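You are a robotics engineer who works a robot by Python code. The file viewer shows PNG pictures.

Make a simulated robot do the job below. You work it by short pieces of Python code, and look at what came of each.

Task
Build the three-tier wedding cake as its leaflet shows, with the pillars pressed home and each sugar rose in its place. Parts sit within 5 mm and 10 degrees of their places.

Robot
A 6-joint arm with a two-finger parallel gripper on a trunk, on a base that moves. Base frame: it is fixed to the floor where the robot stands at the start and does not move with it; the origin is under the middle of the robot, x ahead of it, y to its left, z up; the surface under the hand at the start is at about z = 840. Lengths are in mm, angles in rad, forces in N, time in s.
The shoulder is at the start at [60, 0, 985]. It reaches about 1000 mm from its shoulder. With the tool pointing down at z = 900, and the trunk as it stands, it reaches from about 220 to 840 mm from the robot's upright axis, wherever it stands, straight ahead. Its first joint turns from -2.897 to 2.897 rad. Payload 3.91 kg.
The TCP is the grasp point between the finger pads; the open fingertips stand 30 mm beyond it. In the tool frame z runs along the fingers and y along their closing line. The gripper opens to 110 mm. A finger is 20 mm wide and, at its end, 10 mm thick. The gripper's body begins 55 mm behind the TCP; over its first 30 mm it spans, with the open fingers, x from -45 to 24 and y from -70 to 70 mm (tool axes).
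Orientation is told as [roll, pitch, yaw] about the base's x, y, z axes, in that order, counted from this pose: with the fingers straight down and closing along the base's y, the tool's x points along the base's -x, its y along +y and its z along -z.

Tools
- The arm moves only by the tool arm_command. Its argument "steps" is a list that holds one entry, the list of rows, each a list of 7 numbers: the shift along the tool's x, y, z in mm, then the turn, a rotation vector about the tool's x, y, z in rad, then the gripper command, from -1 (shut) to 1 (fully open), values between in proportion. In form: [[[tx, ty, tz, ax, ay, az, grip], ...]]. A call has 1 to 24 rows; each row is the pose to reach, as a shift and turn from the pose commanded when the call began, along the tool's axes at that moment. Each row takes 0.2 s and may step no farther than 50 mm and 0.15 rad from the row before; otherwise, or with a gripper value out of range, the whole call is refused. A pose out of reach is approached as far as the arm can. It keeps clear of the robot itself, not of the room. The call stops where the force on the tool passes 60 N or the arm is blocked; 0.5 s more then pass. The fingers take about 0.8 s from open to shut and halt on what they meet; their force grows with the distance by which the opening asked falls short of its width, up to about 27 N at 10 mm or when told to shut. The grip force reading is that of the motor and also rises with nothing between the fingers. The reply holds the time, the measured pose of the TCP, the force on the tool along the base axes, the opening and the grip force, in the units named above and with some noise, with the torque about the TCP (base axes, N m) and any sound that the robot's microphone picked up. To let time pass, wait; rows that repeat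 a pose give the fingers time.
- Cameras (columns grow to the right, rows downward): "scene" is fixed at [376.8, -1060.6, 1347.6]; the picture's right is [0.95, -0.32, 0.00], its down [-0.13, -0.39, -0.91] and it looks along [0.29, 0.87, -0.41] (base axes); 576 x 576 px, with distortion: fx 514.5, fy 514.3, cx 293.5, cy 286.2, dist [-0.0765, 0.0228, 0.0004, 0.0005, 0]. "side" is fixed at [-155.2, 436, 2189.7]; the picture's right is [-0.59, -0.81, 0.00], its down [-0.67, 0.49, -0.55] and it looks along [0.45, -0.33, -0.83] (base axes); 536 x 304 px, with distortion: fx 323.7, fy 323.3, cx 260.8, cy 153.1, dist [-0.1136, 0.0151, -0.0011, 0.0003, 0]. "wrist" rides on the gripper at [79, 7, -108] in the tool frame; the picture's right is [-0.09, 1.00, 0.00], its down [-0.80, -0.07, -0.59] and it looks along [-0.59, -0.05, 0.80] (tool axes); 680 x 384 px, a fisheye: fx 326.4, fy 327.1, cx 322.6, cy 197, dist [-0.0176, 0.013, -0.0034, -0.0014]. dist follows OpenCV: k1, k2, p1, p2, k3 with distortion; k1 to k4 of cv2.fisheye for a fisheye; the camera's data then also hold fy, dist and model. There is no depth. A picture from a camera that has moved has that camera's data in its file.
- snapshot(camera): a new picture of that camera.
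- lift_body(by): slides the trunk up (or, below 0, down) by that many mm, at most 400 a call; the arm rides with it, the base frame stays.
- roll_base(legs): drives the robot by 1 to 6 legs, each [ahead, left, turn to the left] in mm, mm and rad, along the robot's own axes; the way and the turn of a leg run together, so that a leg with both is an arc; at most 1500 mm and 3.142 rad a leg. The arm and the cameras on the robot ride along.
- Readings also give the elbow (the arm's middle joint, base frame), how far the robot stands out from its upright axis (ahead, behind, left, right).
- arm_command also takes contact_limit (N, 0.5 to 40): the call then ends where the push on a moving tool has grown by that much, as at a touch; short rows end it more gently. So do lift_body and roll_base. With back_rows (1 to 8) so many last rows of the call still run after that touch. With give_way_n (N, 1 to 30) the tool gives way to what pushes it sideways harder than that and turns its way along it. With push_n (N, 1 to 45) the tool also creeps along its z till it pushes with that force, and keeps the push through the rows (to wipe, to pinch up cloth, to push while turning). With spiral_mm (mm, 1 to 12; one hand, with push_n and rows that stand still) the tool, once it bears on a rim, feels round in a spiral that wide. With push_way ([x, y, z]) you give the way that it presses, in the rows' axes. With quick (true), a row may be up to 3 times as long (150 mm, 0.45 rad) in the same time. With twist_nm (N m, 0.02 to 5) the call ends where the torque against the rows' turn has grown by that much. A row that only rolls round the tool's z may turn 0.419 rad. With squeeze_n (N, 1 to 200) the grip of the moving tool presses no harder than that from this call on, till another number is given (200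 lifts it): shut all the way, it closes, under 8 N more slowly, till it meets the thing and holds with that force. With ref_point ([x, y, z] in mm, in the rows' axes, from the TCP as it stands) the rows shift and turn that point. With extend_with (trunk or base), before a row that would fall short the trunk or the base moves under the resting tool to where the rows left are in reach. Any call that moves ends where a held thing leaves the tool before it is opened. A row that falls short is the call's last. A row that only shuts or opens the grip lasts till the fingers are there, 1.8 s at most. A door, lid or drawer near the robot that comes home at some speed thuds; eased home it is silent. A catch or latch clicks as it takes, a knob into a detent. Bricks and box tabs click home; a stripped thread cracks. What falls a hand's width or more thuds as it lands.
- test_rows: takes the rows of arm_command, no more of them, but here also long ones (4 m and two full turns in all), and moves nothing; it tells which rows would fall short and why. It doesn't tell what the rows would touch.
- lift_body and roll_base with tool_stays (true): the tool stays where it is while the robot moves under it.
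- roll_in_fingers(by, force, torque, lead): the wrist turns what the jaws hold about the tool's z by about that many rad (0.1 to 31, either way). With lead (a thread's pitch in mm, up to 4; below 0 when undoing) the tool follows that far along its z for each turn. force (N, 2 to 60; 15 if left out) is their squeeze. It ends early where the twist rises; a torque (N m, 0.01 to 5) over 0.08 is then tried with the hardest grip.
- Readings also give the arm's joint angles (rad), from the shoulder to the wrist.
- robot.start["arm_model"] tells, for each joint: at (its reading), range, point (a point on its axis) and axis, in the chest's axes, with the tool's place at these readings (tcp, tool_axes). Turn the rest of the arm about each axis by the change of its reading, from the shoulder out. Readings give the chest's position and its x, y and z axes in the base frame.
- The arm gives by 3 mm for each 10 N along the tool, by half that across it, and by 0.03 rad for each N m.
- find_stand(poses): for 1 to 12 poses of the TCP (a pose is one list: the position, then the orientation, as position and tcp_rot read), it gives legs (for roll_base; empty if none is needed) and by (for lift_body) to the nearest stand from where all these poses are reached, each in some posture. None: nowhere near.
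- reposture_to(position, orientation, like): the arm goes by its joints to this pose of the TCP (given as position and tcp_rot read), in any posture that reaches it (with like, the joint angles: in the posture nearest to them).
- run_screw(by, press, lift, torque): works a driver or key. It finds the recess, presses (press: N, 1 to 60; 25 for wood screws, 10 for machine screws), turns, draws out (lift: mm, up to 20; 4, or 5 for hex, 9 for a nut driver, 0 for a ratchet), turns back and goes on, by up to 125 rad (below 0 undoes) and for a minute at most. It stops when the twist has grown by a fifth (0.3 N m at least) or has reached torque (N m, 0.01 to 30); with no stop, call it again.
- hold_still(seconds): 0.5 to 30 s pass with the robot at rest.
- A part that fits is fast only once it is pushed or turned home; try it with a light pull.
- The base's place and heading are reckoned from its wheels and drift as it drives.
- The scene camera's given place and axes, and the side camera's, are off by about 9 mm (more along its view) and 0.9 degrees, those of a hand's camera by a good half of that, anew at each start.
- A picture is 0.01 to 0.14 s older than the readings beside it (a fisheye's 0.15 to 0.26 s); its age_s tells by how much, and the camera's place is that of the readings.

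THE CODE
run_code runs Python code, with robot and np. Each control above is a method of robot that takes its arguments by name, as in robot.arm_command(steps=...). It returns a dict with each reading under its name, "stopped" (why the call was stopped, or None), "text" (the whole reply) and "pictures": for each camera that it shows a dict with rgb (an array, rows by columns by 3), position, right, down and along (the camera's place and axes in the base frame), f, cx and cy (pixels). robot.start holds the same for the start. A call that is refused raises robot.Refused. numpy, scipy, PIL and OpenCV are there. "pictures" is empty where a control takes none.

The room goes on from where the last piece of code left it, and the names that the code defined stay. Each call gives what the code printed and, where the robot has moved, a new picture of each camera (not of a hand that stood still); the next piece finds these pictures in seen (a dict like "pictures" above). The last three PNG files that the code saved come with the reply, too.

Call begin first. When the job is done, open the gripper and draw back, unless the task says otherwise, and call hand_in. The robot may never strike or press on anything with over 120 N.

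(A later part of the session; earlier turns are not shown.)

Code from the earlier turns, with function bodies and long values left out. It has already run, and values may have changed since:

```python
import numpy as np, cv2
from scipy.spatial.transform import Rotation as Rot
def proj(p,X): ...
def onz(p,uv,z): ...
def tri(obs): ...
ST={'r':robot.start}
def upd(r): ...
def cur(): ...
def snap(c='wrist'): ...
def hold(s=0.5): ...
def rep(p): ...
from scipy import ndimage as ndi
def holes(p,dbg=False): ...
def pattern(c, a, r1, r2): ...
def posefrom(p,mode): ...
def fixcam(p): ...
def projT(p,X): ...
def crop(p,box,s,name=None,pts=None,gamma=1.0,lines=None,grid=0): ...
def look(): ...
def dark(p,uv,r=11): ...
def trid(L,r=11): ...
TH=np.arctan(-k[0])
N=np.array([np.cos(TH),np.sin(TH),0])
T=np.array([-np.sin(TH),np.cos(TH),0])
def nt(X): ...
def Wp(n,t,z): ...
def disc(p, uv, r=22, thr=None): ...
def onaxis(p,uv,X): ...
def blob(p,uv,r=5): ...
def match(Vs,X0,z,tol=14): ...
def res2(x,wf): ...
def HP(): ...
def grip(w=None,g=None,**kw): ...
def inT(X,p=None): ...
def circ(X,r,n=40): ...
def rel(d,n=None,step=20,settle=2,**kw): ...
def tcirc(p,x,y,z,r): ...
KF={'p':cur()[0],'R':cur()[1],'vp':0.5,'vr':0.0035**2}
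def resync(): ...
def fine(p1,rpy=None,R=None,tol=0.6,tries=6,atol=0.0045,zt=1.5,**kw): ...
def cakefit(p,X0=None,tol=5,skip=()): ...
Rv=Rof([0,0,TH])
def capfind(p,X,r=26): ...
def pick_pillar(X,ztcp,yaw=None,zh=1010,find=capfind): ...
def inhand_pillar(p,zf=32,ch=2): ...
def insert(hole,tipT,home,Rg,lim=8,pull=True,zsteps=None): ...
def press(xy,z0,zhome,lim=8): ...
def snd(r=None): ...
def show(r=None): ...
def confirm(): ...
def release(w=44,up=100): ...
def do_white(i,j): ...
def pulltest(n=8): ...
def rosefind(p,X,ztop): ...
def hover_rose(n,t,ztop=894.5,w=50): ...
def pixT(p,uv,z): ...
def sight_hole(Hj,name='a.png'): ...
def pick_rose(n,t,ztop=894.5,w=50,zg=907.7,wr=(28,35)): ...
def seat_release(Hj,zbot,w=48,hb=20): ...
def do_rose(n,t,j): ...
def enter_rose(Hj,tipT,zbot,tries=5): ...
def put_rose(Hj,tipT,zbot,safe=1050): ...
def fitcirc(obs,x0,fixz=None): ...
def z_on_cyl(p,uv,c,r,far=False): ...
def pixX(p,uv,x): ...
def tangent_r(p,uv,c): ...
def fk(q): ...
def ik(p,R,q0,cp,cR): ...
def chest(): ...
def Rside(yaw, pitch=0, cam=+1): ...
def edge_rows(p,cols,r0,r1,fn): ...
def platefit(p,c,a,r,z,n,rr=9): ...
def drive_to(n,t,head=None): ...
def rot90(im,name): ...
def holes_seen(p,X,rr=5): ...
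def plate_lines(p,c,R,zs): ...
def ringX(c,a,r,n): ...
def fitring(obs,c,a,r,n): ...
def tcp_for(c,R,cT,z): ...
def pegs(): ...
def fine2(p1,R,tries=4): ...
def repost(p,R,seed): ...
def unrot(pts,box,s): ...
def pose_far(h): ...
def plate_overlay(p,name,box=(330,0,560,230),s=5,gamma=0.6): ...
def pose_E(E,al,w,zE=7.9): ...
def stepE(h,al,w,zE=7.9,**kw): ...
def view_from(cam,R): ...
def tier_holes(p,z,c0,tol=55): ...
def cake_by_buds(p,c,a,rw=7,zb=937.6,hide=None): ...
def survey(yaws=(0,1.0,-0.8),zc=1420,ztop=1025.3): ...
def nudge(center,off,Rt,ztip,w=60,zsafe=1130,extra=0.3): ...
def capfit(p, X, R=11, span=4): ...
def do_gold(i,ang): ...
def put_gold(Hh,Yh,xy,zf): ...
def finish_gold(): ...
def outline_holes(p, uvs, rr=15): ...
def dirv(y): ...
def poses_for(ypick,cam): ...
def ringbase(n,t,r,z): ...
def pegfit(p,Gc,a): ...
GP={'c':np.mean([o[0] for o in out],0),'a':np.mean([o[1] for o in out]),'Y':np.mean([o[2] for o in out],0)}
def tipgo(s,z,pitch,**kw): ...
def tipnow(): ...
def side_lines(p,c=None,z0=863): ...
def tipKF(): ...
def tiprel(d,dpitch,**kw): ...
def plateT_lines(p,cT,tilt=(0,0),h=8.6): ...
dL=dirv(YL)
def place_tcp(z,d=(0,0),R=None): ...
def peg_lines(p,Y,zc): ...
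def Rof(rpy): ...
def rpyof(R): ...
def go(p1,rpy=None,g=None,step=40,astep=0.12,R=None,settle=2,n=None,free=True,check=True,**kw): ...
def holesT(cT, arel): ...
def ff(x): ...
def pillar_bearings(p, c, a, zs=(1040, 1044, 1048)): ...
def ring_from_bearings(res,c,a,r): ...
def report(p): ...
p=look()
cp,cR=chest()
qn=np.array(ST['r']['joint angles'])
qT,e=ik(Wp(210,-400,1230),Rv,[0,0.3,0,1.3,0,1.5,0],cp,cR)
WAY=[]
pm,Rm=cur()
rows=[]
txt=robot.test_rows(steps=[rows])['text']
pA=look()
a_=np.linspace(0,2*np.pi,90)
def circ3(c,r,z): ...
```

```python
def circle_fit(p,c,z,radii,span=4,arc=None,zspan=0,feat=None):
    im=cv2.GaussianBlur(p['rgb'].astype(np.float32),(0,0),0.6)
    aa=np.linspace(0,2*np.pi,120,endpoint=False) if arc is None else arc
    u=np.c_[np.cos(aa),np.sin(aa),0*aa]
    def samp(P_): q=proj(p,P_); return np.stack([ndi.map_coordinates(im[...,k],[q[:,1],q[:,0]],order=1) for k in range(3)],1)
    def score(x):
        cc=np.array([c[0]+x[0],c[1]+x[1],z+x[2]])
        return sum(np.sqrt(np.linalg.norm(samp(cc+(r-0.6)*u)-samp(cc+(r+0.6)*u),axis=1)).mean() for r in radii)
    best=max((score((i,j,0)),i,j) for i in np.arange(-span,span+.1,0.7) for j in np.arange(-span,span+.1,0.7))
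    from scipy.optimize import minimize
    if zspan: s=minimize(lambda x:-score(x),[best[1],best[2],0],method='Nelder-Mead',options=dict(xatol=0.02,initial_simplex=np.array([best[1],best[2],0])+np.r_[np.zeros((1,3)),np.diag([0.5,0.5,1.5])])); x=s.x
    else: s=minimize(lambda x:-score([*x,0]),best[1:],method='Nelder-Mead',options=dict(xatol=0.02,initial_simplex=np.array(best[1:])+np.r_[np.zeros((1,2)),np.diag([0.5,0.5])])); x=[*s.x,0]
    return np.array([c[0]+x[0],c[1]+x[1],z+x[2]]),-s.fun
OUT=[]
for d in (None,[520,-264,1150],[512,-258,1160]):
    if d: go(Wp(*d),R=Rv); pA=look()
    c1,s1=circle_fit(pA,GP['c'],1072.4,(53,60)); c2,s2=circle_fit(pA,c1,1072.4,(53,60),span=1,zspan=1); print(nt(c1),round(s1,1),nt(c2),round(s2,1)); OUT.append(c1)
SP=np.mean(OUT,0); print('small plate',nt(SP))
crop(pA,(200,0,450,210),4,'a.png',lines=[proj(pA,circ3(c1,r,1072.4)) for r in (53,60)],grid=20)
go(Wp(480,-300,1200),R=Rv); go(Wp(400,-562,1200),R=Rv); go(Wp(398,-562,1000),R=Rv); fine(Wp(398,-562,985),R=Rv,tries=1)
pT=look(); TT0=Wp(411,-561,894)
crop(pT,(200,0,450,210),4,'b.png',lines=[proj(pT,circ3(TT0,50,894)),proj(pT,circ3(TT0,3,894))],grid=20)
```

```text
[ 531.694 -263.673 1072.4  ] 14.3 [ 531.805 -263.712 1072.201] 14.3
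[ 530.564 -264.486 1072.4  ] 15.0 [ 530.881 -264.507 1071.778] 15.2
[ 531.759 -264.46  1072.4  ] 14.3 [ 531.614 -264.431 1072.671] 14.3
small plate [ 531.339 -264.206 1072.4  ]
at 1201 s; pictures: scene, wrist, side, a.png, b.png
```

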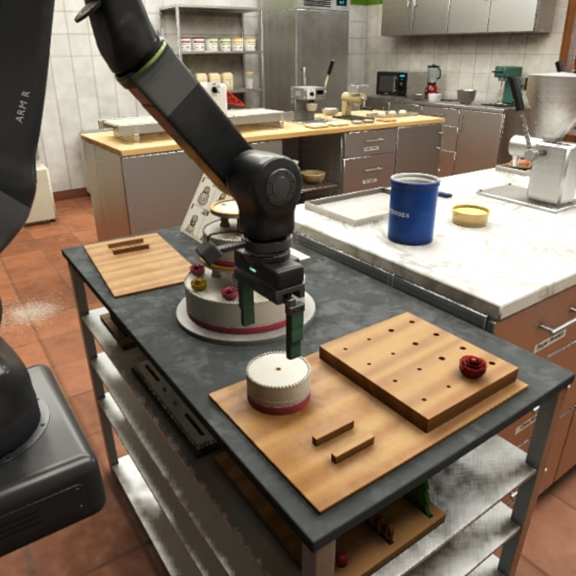

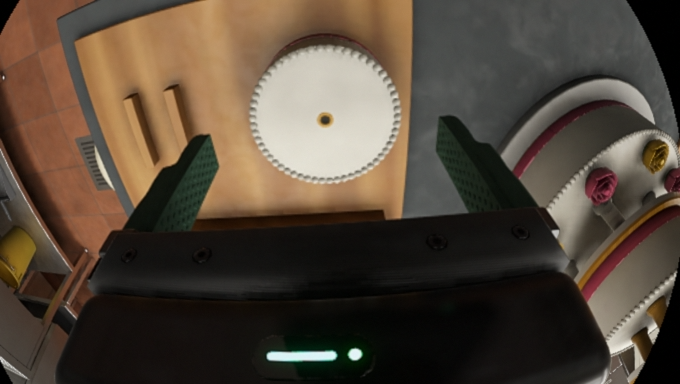

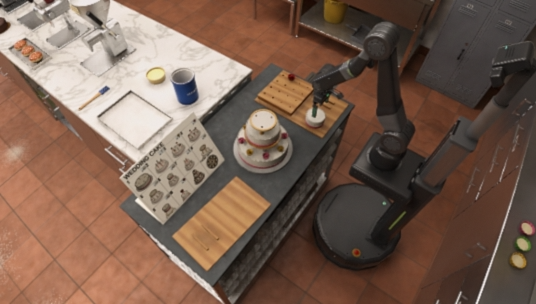

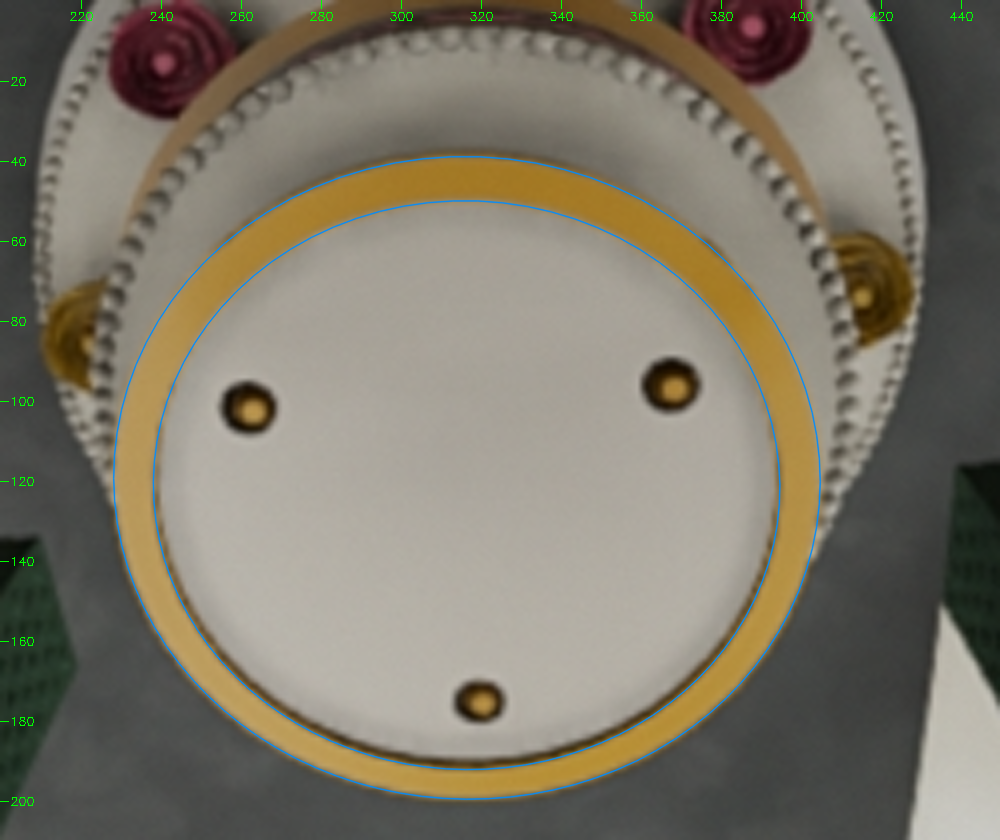

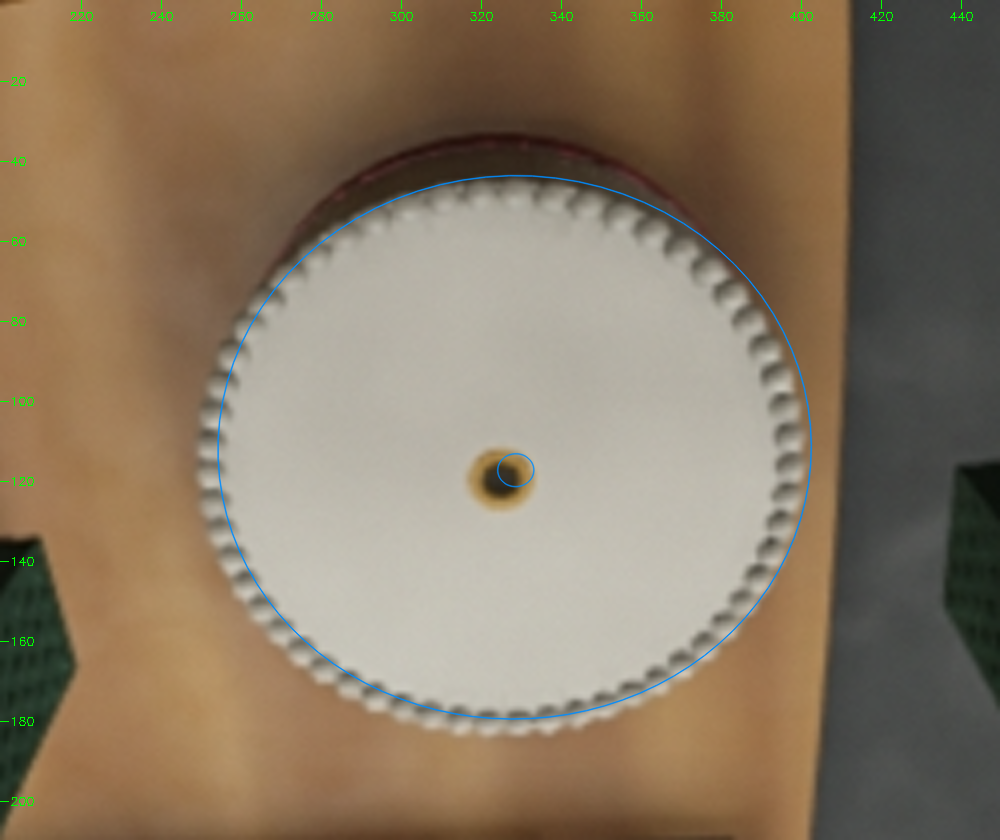

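```python
def ringhole(p,uv,r=12):
    # centroid of the gold ring with its dark hole (low blue) on white icing
    for _ in range(2):
        x,y=int(round(uv[0])),int(round(uv[1])); y0=max(y-r,0); sub=p['rgb'][y0:y+r+1,x-r:x+r+1,2].astype(float)
        yy,xx=np.mgrid[y0:y0+sub.shape[0],x-r:x+r+1]; m=np.hypot(xx-uv[0],yy-uv[1])<=r
        bg=np.percentile(sub[m],85); w=np.clip((bg*0.92-sub)/(bg*0.35),0,1)*m
        uv=np.array([(w*xx).sum(),(w*yy).sum()])/w.sum()
    return uv
obs=[(pT,ringhole(pT,(325,120)))]; TT=onz(pT,obs[0][1],894)[0]; print(nt(TT))
for d in ([412,-610,975],[412,-520,975],[440,-564,960],[412.5,-563.5,945]):
    go(Wp(*d),R=Rv); p=look(); uv=ringhole(p,proj(p,TT)[0],14); obs.append((p,uv)); print(nt(onz(p,uv,894)[0]))
Xh,res=tri(obs); print(nt(Xh),res)
```

```text
[ 412.38  -563.571  894.   ]
[ 412.468 -561.062  894.   ]
[ 411.289 -563.437  894.   ]
[ 410.497 -562.724  894.   ]
[ 412.511 -563.729  894.   ]
[ 409.664 -562.811  899.692] [array([ 0.9, -0.4]), array([-0.7, -1. ]), array([-1.2,  1.1]), array([-0.4,  1.1]), array([ 1.5, -0.8])]
at 1206 s; pictures: scene, wrist, side
```

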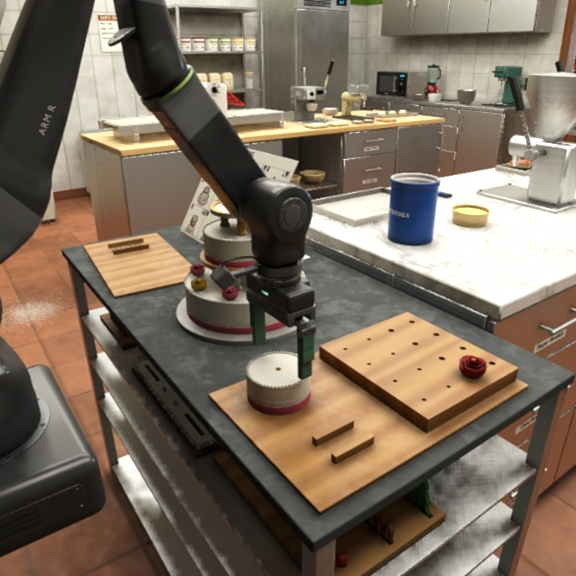

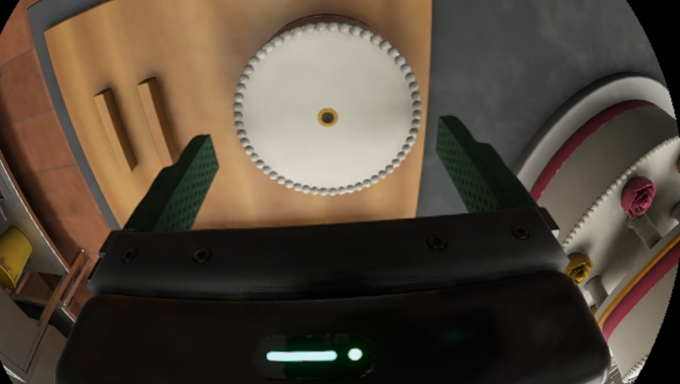

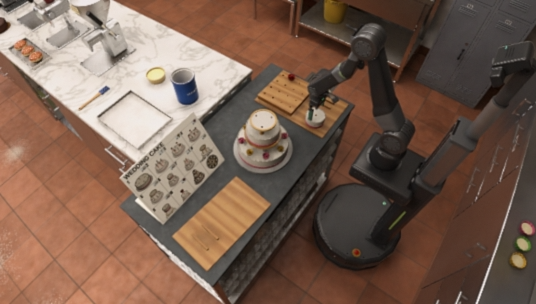

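```python
TT=Wp(410.7,-563.0,897.5)
print(fine([TT[0],TT[1],936],R=Rv,tol=0.8,tries=3,step=10))
p=look(); uv=ringhole(p,proj(p,TT)[0],15); obs.append((p,uv)); Yh=onz(p,uv,897.5)[0]; print(nt(Yh), 'tool',p['R'].T@(Yh-p['tcp']))
r=go([KF['p'][0],KF['p'][1],899],step=4,contact_limit=3); show()
p=look(); uv=ringhole(p,proj(p,TT)[0],17); obs.append((p,uv)); Yh=onz(p,uv,897.5)[0]; print(nt(Yh), 'tool',p['R'].T@(Yh-p['tcp']))
Xh,res=tri(obs); print(nt(Xh),res)
crop(p,(180,40,480,230),4,'a.png',lines=[proj(p,circ3(Yh,50,897.5))],pts=[uv],grid=20)
```

```text
[ 0.82   1.039 -1.8  ]
[ 410.95  -563.301  897.5  ] tool [ 0.828 -1.128 36.799]
t 1212.5 pos [561.0, -413.7, 899.9] rot [0.003, 0.003, 0.304] F [0.5, 0.7, 0.1] T [-0.02, 0.01, 0.01] w 109.8 gf 0.1 
[ 410.795 -563.51   897.5  ] tool [ 0.997 -0.947  2.4  ]
[ 409.685 -562.957  899.65 ] [array([ 0.7, -0.4]), array([-0.9, -1. ]), array([-1.4,  1.2]), array([-0.7,  1.2]), array([ 1.2, -0.8]), array([ 0.5, -0.5]), array([1.2, 0.4])]
at 1213 s; pictures: scene, wrist, side, a.png
```

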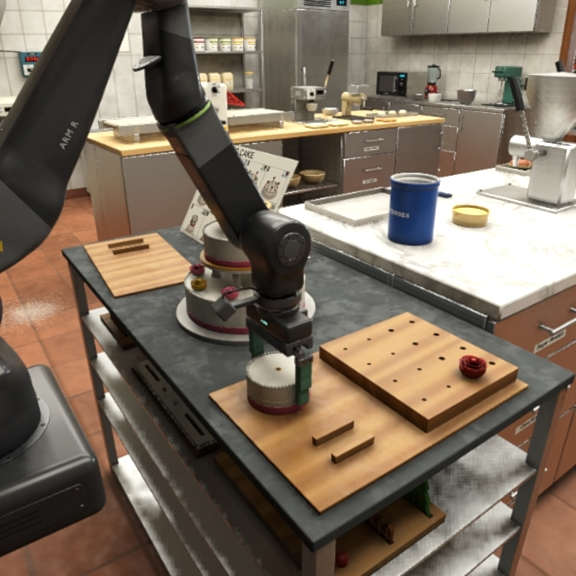

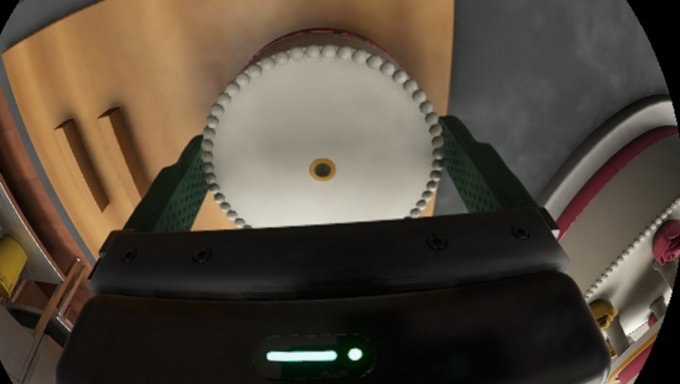

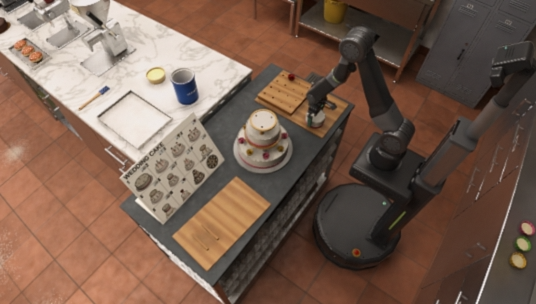

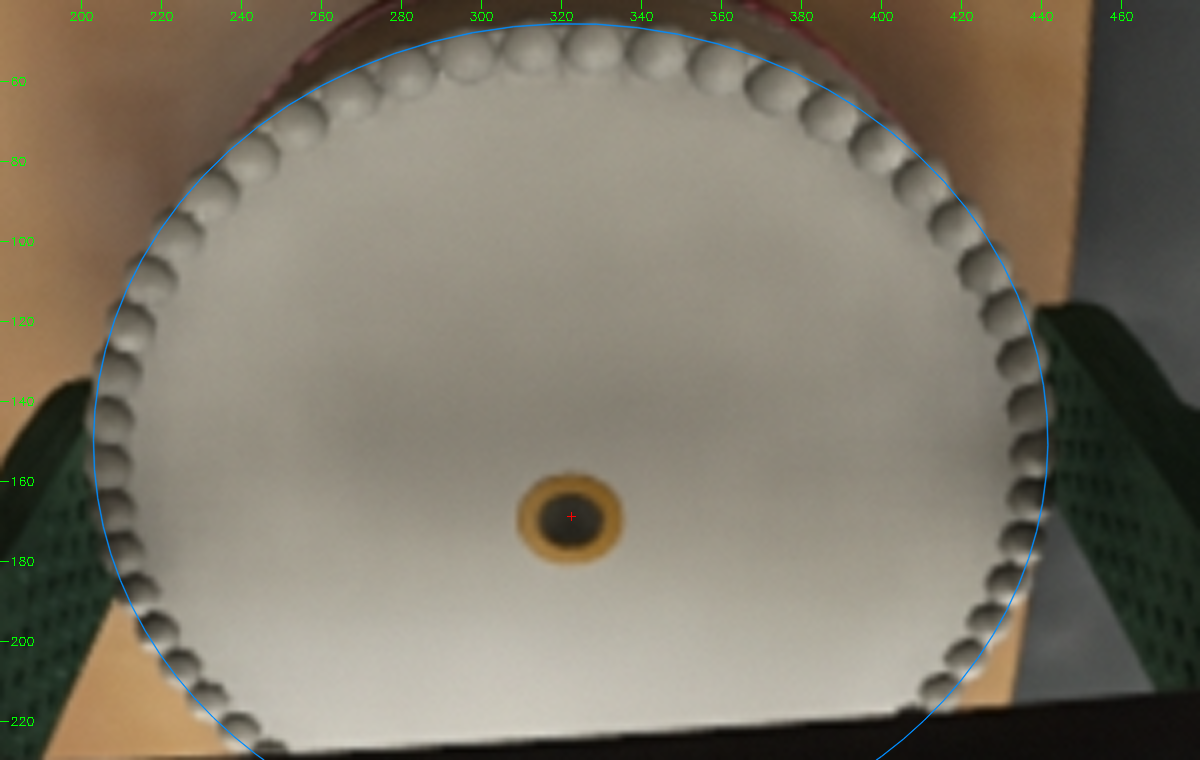

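```python
tg=Wp(409.8,-563.2,894.5)
print(fine(tg,R=Rv,tol=0.7,tries=3,step=3))
grip(g=-1,squeeze_n=12); hold(); show(); print(ST['r']['mean force'])
ZGRIP=0.5*(KF['p'][2]+cur()[0][2]); PG0=cur()[0]
p0_=look(); uv0=ringhole(p0_,proj(p0_,TT)[0],17); print(uv0)
go(KF['p']+[0,0,8],step=2,free=False); hold(1); show(); print(ST['r']['mean force'])
p1_=look(); uv1=ringhole(p1_,uv0,17); print(uv1)
```

```text
[-0.28   1.499  0.6  ]
t 1217.9 pos [558.8, -414.3, 895.1] rot [-0.002, -0.001, 0.304] F [-0.3, 0.3, 0.5] T [-0.01, -0.02, -0.02] w 99.7 gf 11.4 
[-0.1, -0.2, 0.09]
[324.736 180.091]
t 1220.7 pos [556.9, -415.1, 902.4] rot [-0.002, -0.001, 0.304] F [-0.6, 0.4, -2.6] T [0.02, -0.01, -0.04] w 99.7 gf 10.9 
[0.13, -0.25, -2.67]
[324.726 180.108]
at 1221 s; pictures: scene, wrist, side
```

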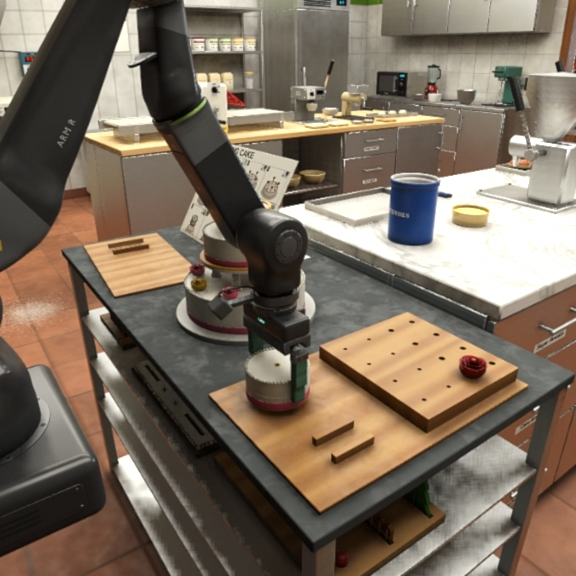

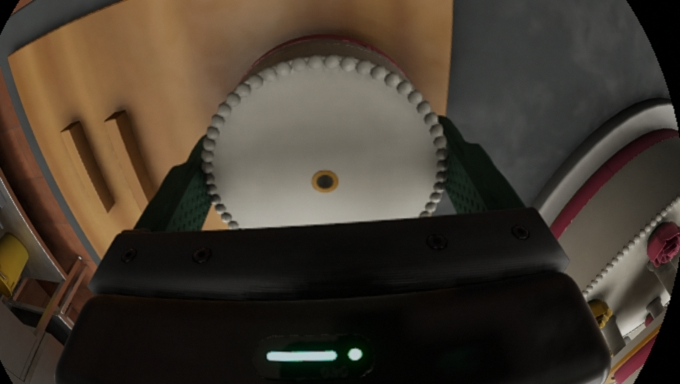

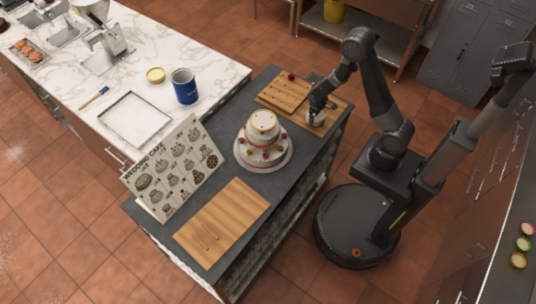

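```python
for zt in (-2.5,-4): print(pixT(p1_,uv1,zt))
go([KF['p'][0],KF['p'][1],1190],step=22)
tT=np.array([0.3,0.0,0]); TGT=SP+0.7*N-0.4*T
go(np.r_[(TGT-Rv@tT)[:2],1190],R=Rv,step=22)
print(fine(np.r_[(TGT-Rv@tT)[:2],1143],R=Rv,step=10,tol=0.8,tries=2,contact_limit=4)); show()
pH=look(); print(ringhole(pH,uv1,17))
def tier_lines(p,tT,R=50.3):
    return [projT(p,np.c_[tT[0]+R*np.cos(a_),tT[1]+R*np.sin(a_),np.full(len(a_),z)]) for z in (47.6,)]
crop(pH,(200,0,450,130),5,'a.png',lines=[proj(pH,circ3(SP,r,1072.4)) for r in (53,60)]+tier_lines(pH,tT),grid=20,gamma=0.7)
crop(pH,(200,0,450,130),5,'b.png',gamma=0.7)
ps=snap('scene'); crop(ps,(180,130,310,260),7,'c.png')
```

```text
[[-1.388 -0.162 -2.5  ]]
[[-0.374 -0.089 -4.   ]]
[ 2.112  0.43  -0.1  ]
t 1232.7 pos [589.2, -93.0, 1142.9] rot [-0.004, -0.001, 0.304] F [1.2, -0.5, -3.0] T [0.01, 0.0, 0.0] w 99.7 gf 11.2 
[324.653 180.269]
at 1233 s; pictures: scene, wrist, side, a.png, b.png, c.png
```

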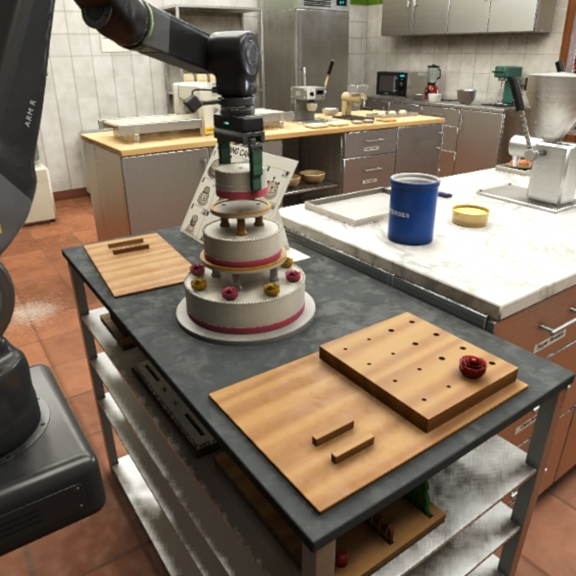

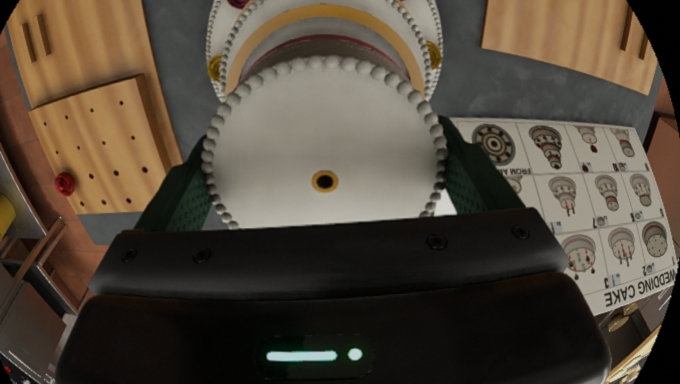

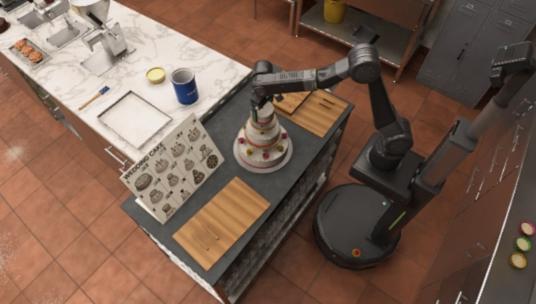

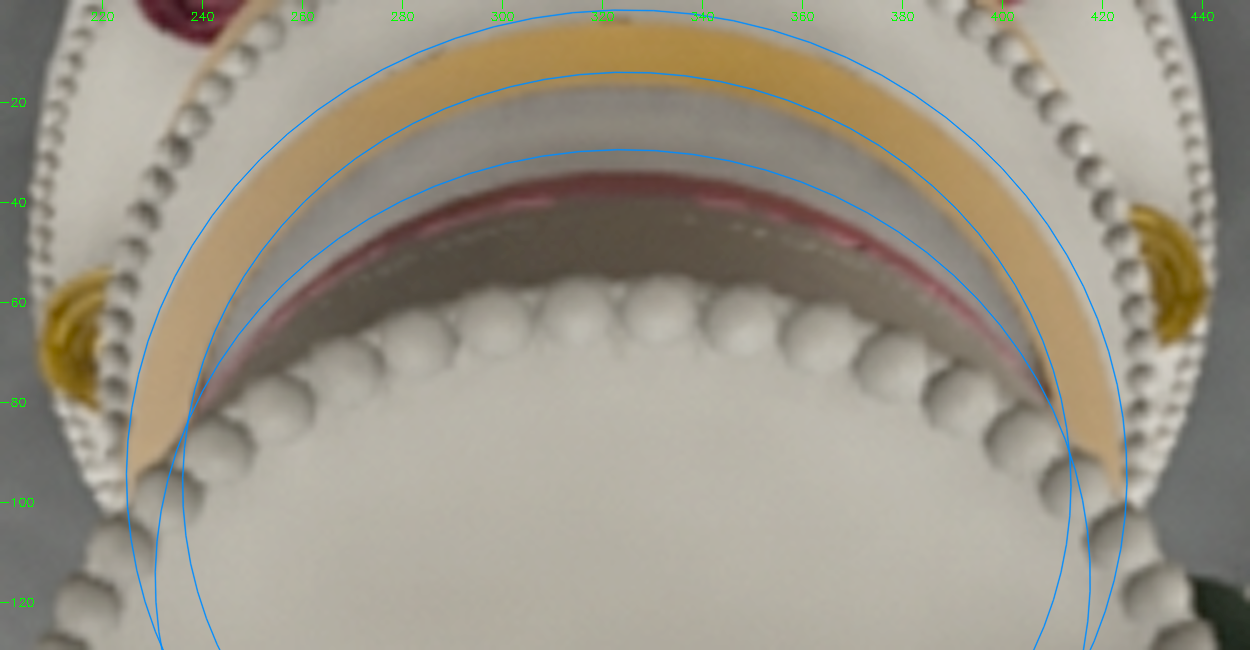

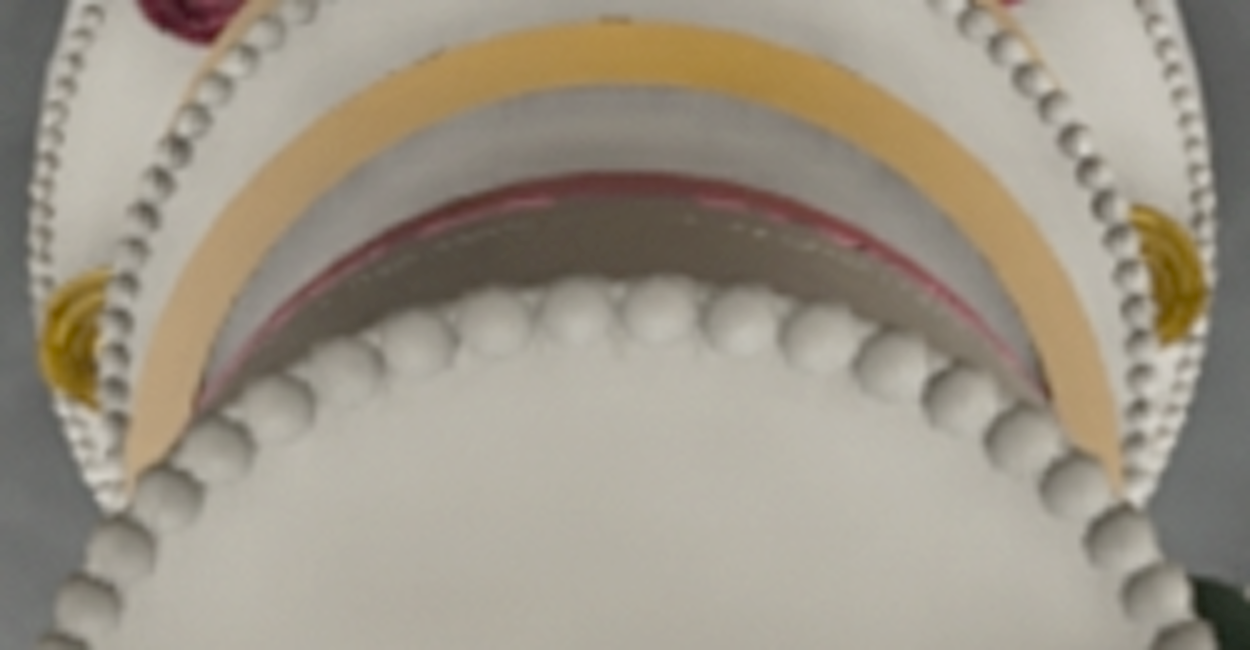

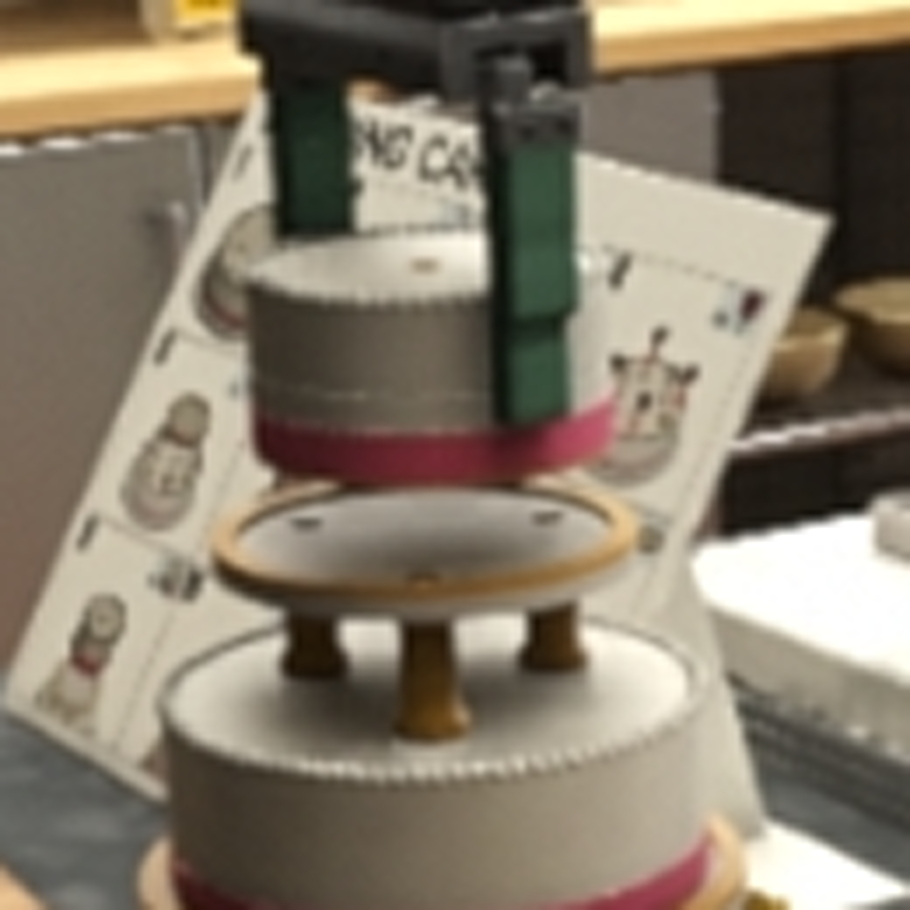

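```python
ARC=TH+np.pi+np.linspace(-1.15,1.15,70)
def rel_offset(p):
    cP,sP=circle_fit(p,SP,1072.4,(53,60),span=4,arc=ARC)
    w=p['tcp']+p['R']@np.array([-1.7,-0.2,47.6])
    cB,sB=circle_fit(p,w,w[2],(50.5,),span=1.5,arc=TH+np.pi+np.linspace(-0.95,0.95,60))
    eT=p['R'].T@(cB-p['tcp']); d=cB-cP
    print('plate',nt(cP).round(2),'tier in tool',eT.round(2),'tier-plate n,T',round(d@N,2),round(d@T,2)); return cP,cB
cP,cB=rel_offset(pH)
tT=np.array([-1.8,-0.2,0])
for z_ in (1132,1127):
    go(np.r_[(TGT-Rv@tT)[:2],z_],step=3,contact_limit=4); show(); pH=look(); cP,cB=rel_offset(pH)
crop(pH,(200,0,450,130),5,'a.png',lines=[proj(pH,circ3(cP,r,1072.4)) for r in (53,60)]+[proj(pH,circ3(cB,50.5,cB[2]))],grid=20,gamma=0.7)
ps=snap('scene'); crop(ps,(180,130,310,260),7,'c.png')
```

```text
plate [ 532.49 -264.73 1072.4 ] tier in tool [-1.85  0.05 47.6 ] tier-plate n,T 3.92 -0.15
t 1234.6 pos [585.2, -92.3, 1131.7] rot [-0.004, -0.001, 0.304] F [-0.2, 0.9, -2.0] T [0.0, -0.03, 0.03] w 99.7 gf 11.5 
plate [ 531.99 -263.1  1072.4 ] tier in tool [-1.92  0.19 47.6 ] tier-plate n,T 0.85 0.15
t 1236.1 pos [586.1, -94.7, 1125.6] rot [-0.004, -0.001, 0.304] F [-1.0, -0.7, -2.7] T [-0.03, -0.02, -0.01] w 99.7 gf 11.2 
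plate [ 532.5  -264.45 1072.4 ] tier in tool [-1.79 -0.3  47.6 ] tier-plate n,T 0.48 -1.49
at 1237 s; pictures: scene, wrist, side, a.png, c.png
```

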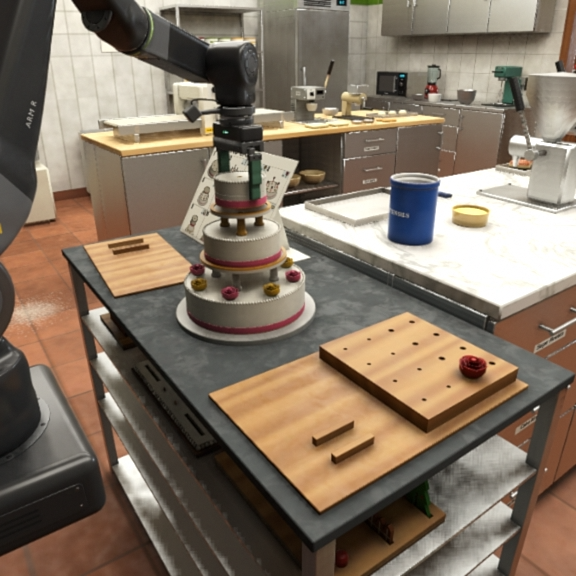

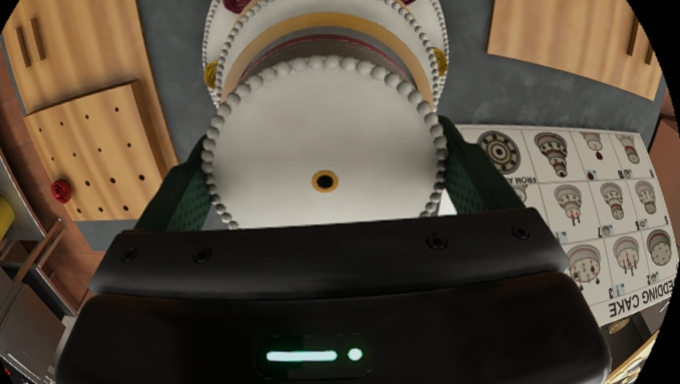

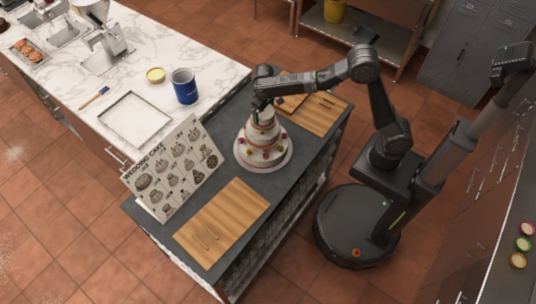

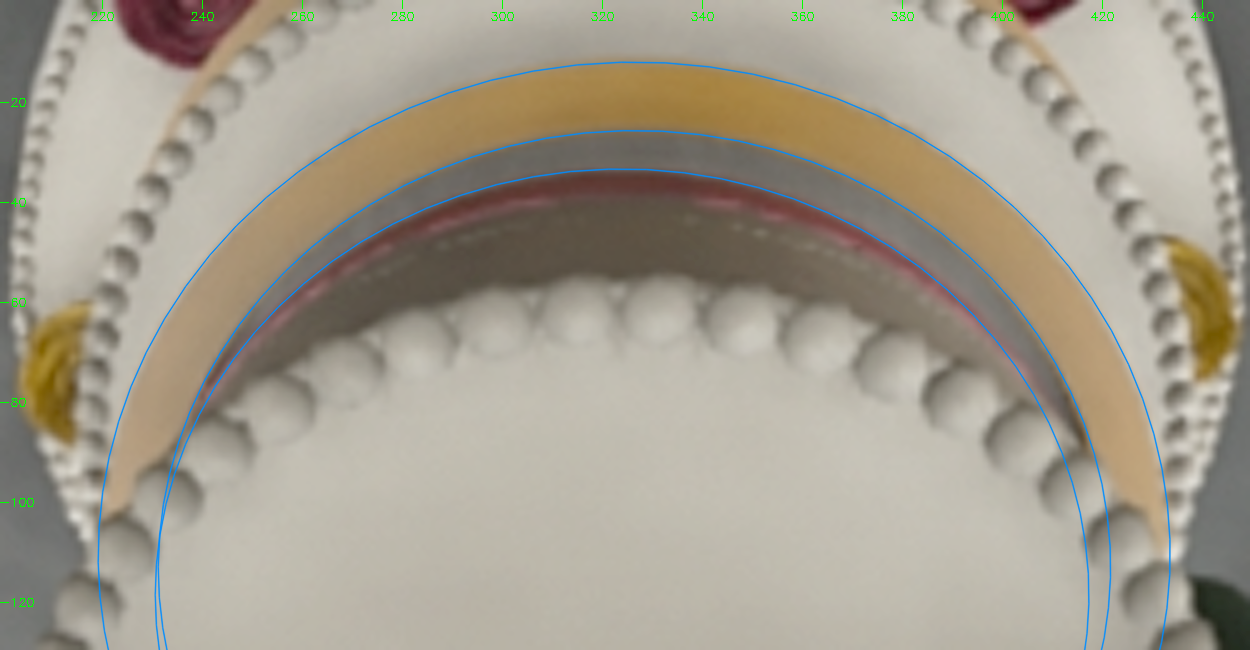

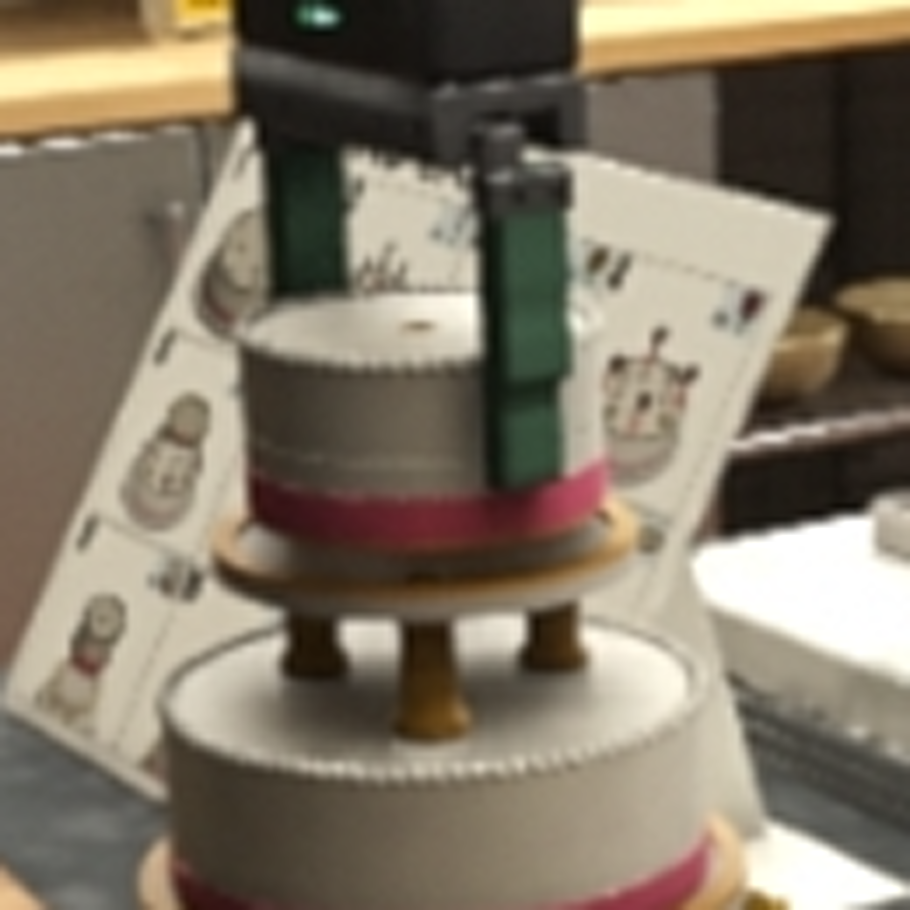

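```python
xy=KF['p']-0.3*N+0.5*T
r=go([xy[0],xy[1],1114.5],step=0.7,contact_limit=3.5,free=False); show(); snd(); hold(1); print(ST['r']['mean force'],ST['r']['wrist_torque'])
pH=look(); cP,cB=rel_offset(pH); print(ringhole(pH,uv1,17))
crop(pH,(200,0,450,130),5,'a.png',gamma=0.7)
ps=snap('scene'); crop(ps,(180,130,310,260),7,'c.png')
```

```text
STOPPED stopped in row 19: the force on the tool changed by as much as was asked; the commanded pose now lies on the row's line, as far along as the tool got
t 1241.0 pos [585.5, -93.7, 1116.2] rot [-0.004, -0.001, 0.304] F [0.1, -0.2, -2.1] T [0.01, -0.01, 0.01] w 99.7 gf 11.3 STOP
[-0.09, 0.0, -2.73] [-0.01, -0.03, 0.01]
plate [ 532.03 -264.67 1072.4 ] tier in tool [-1.82  0.06 47.6 ] tier-plate n,T 0.52 0.28
[324.607 180.3  ]
at 1242 s; pictures: scene, wrist, side, a.png, c.png
```

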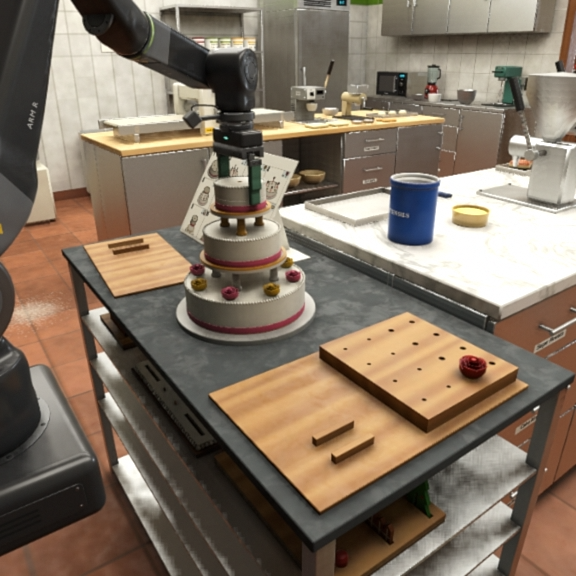

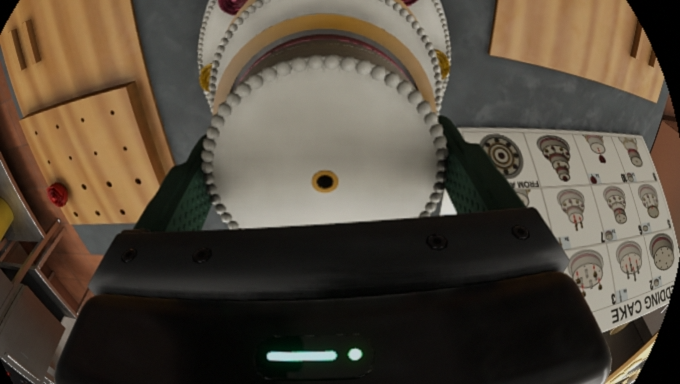

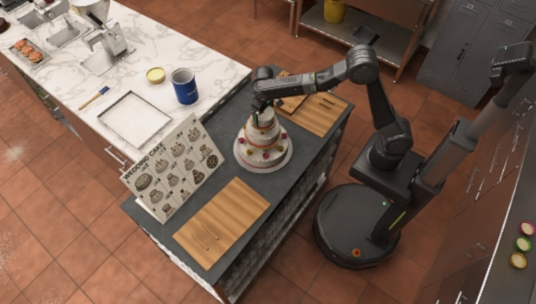

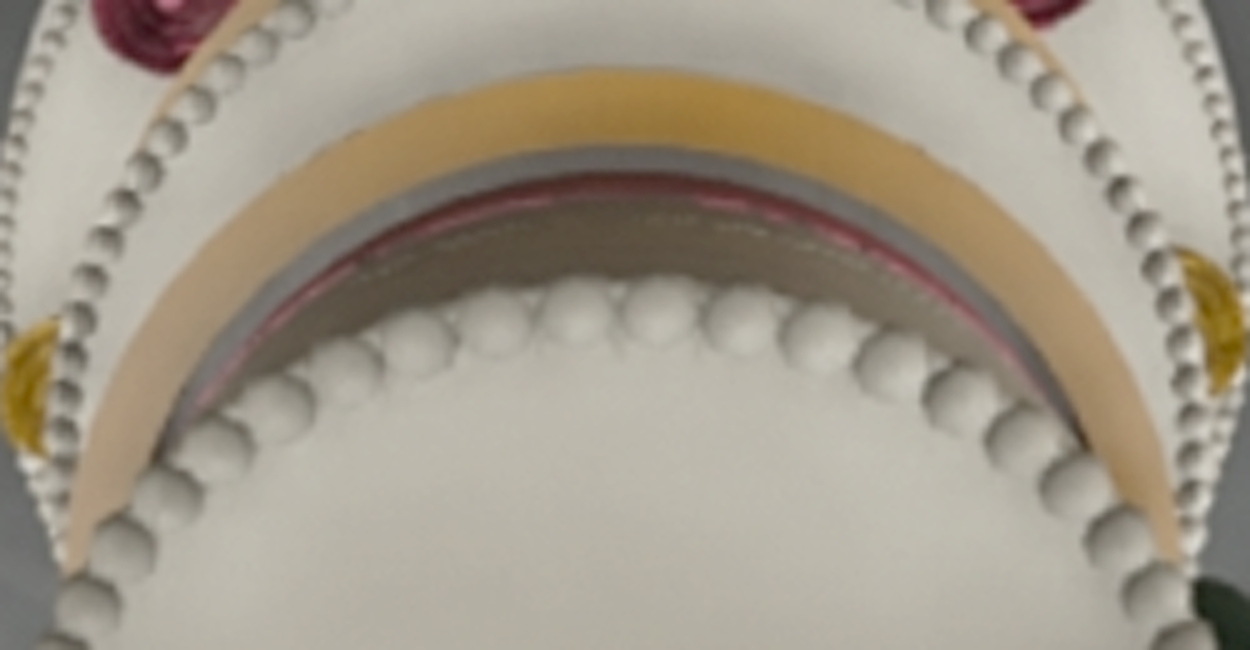

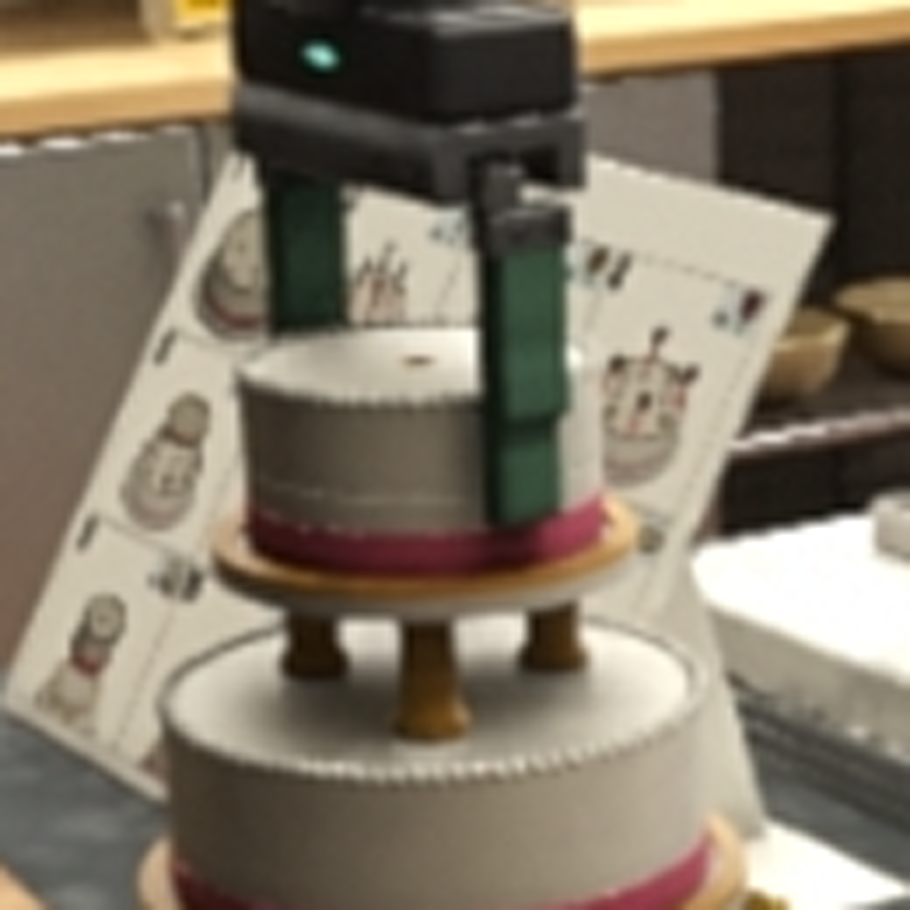

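```python
for i in range(3):
    go(KF['p']+[0,0,-0.9],step=0.3,contact_limit=6,free=False); hold(0.7); F=ST['r']['mean force']; print(cur()[0],F)
    if F[2]>-1.2: break
assert F[2]>-1.2
grip(g=1.0); hold(); show(); resync()
p=look(); print(ringhole(p,uv1,17))
r=go(KF['p']+[0,0,45],step=5,contact_limit=3); show()
p=look(); HT=Wp(532.3,-264.2,1119.5); uv=ringhole(p,proj(p,HT)[0],15); print(nt(onz(p,uv,1119.5)[0]))
crop(p,(200,0,450,210),4,'a.png',gamma=0.8,pts=[uv])
ps=snap('scene'); crop(ps,(180,130,310,260),7,'c.png')
```

```text
[ 584.8  -94.8 1115.1] [0.9, 0.45, -0.3]
t 1245.8 pos [585.1, -95.3, 1113.6] rot [-0.004, -0.001, 0.304] F [0.0, 0.1, 0.2] T [0.03, 0.02, 0.01] w 110.0 gf 0.0 
[325.851 181.721]
t 1249.2 pos [586.0, -93.3, 1159.0] rot [-0.004, -0.001, 0.304] F [0.5, -0.6, 0.5] T [-0.02, 0.01, 0.03] w 110.0 gf 0.1 
[ 531.98  -264.847 1119.5  ]
at 1250 s; pictures: scene, wrist, side, a.png, c.png
```

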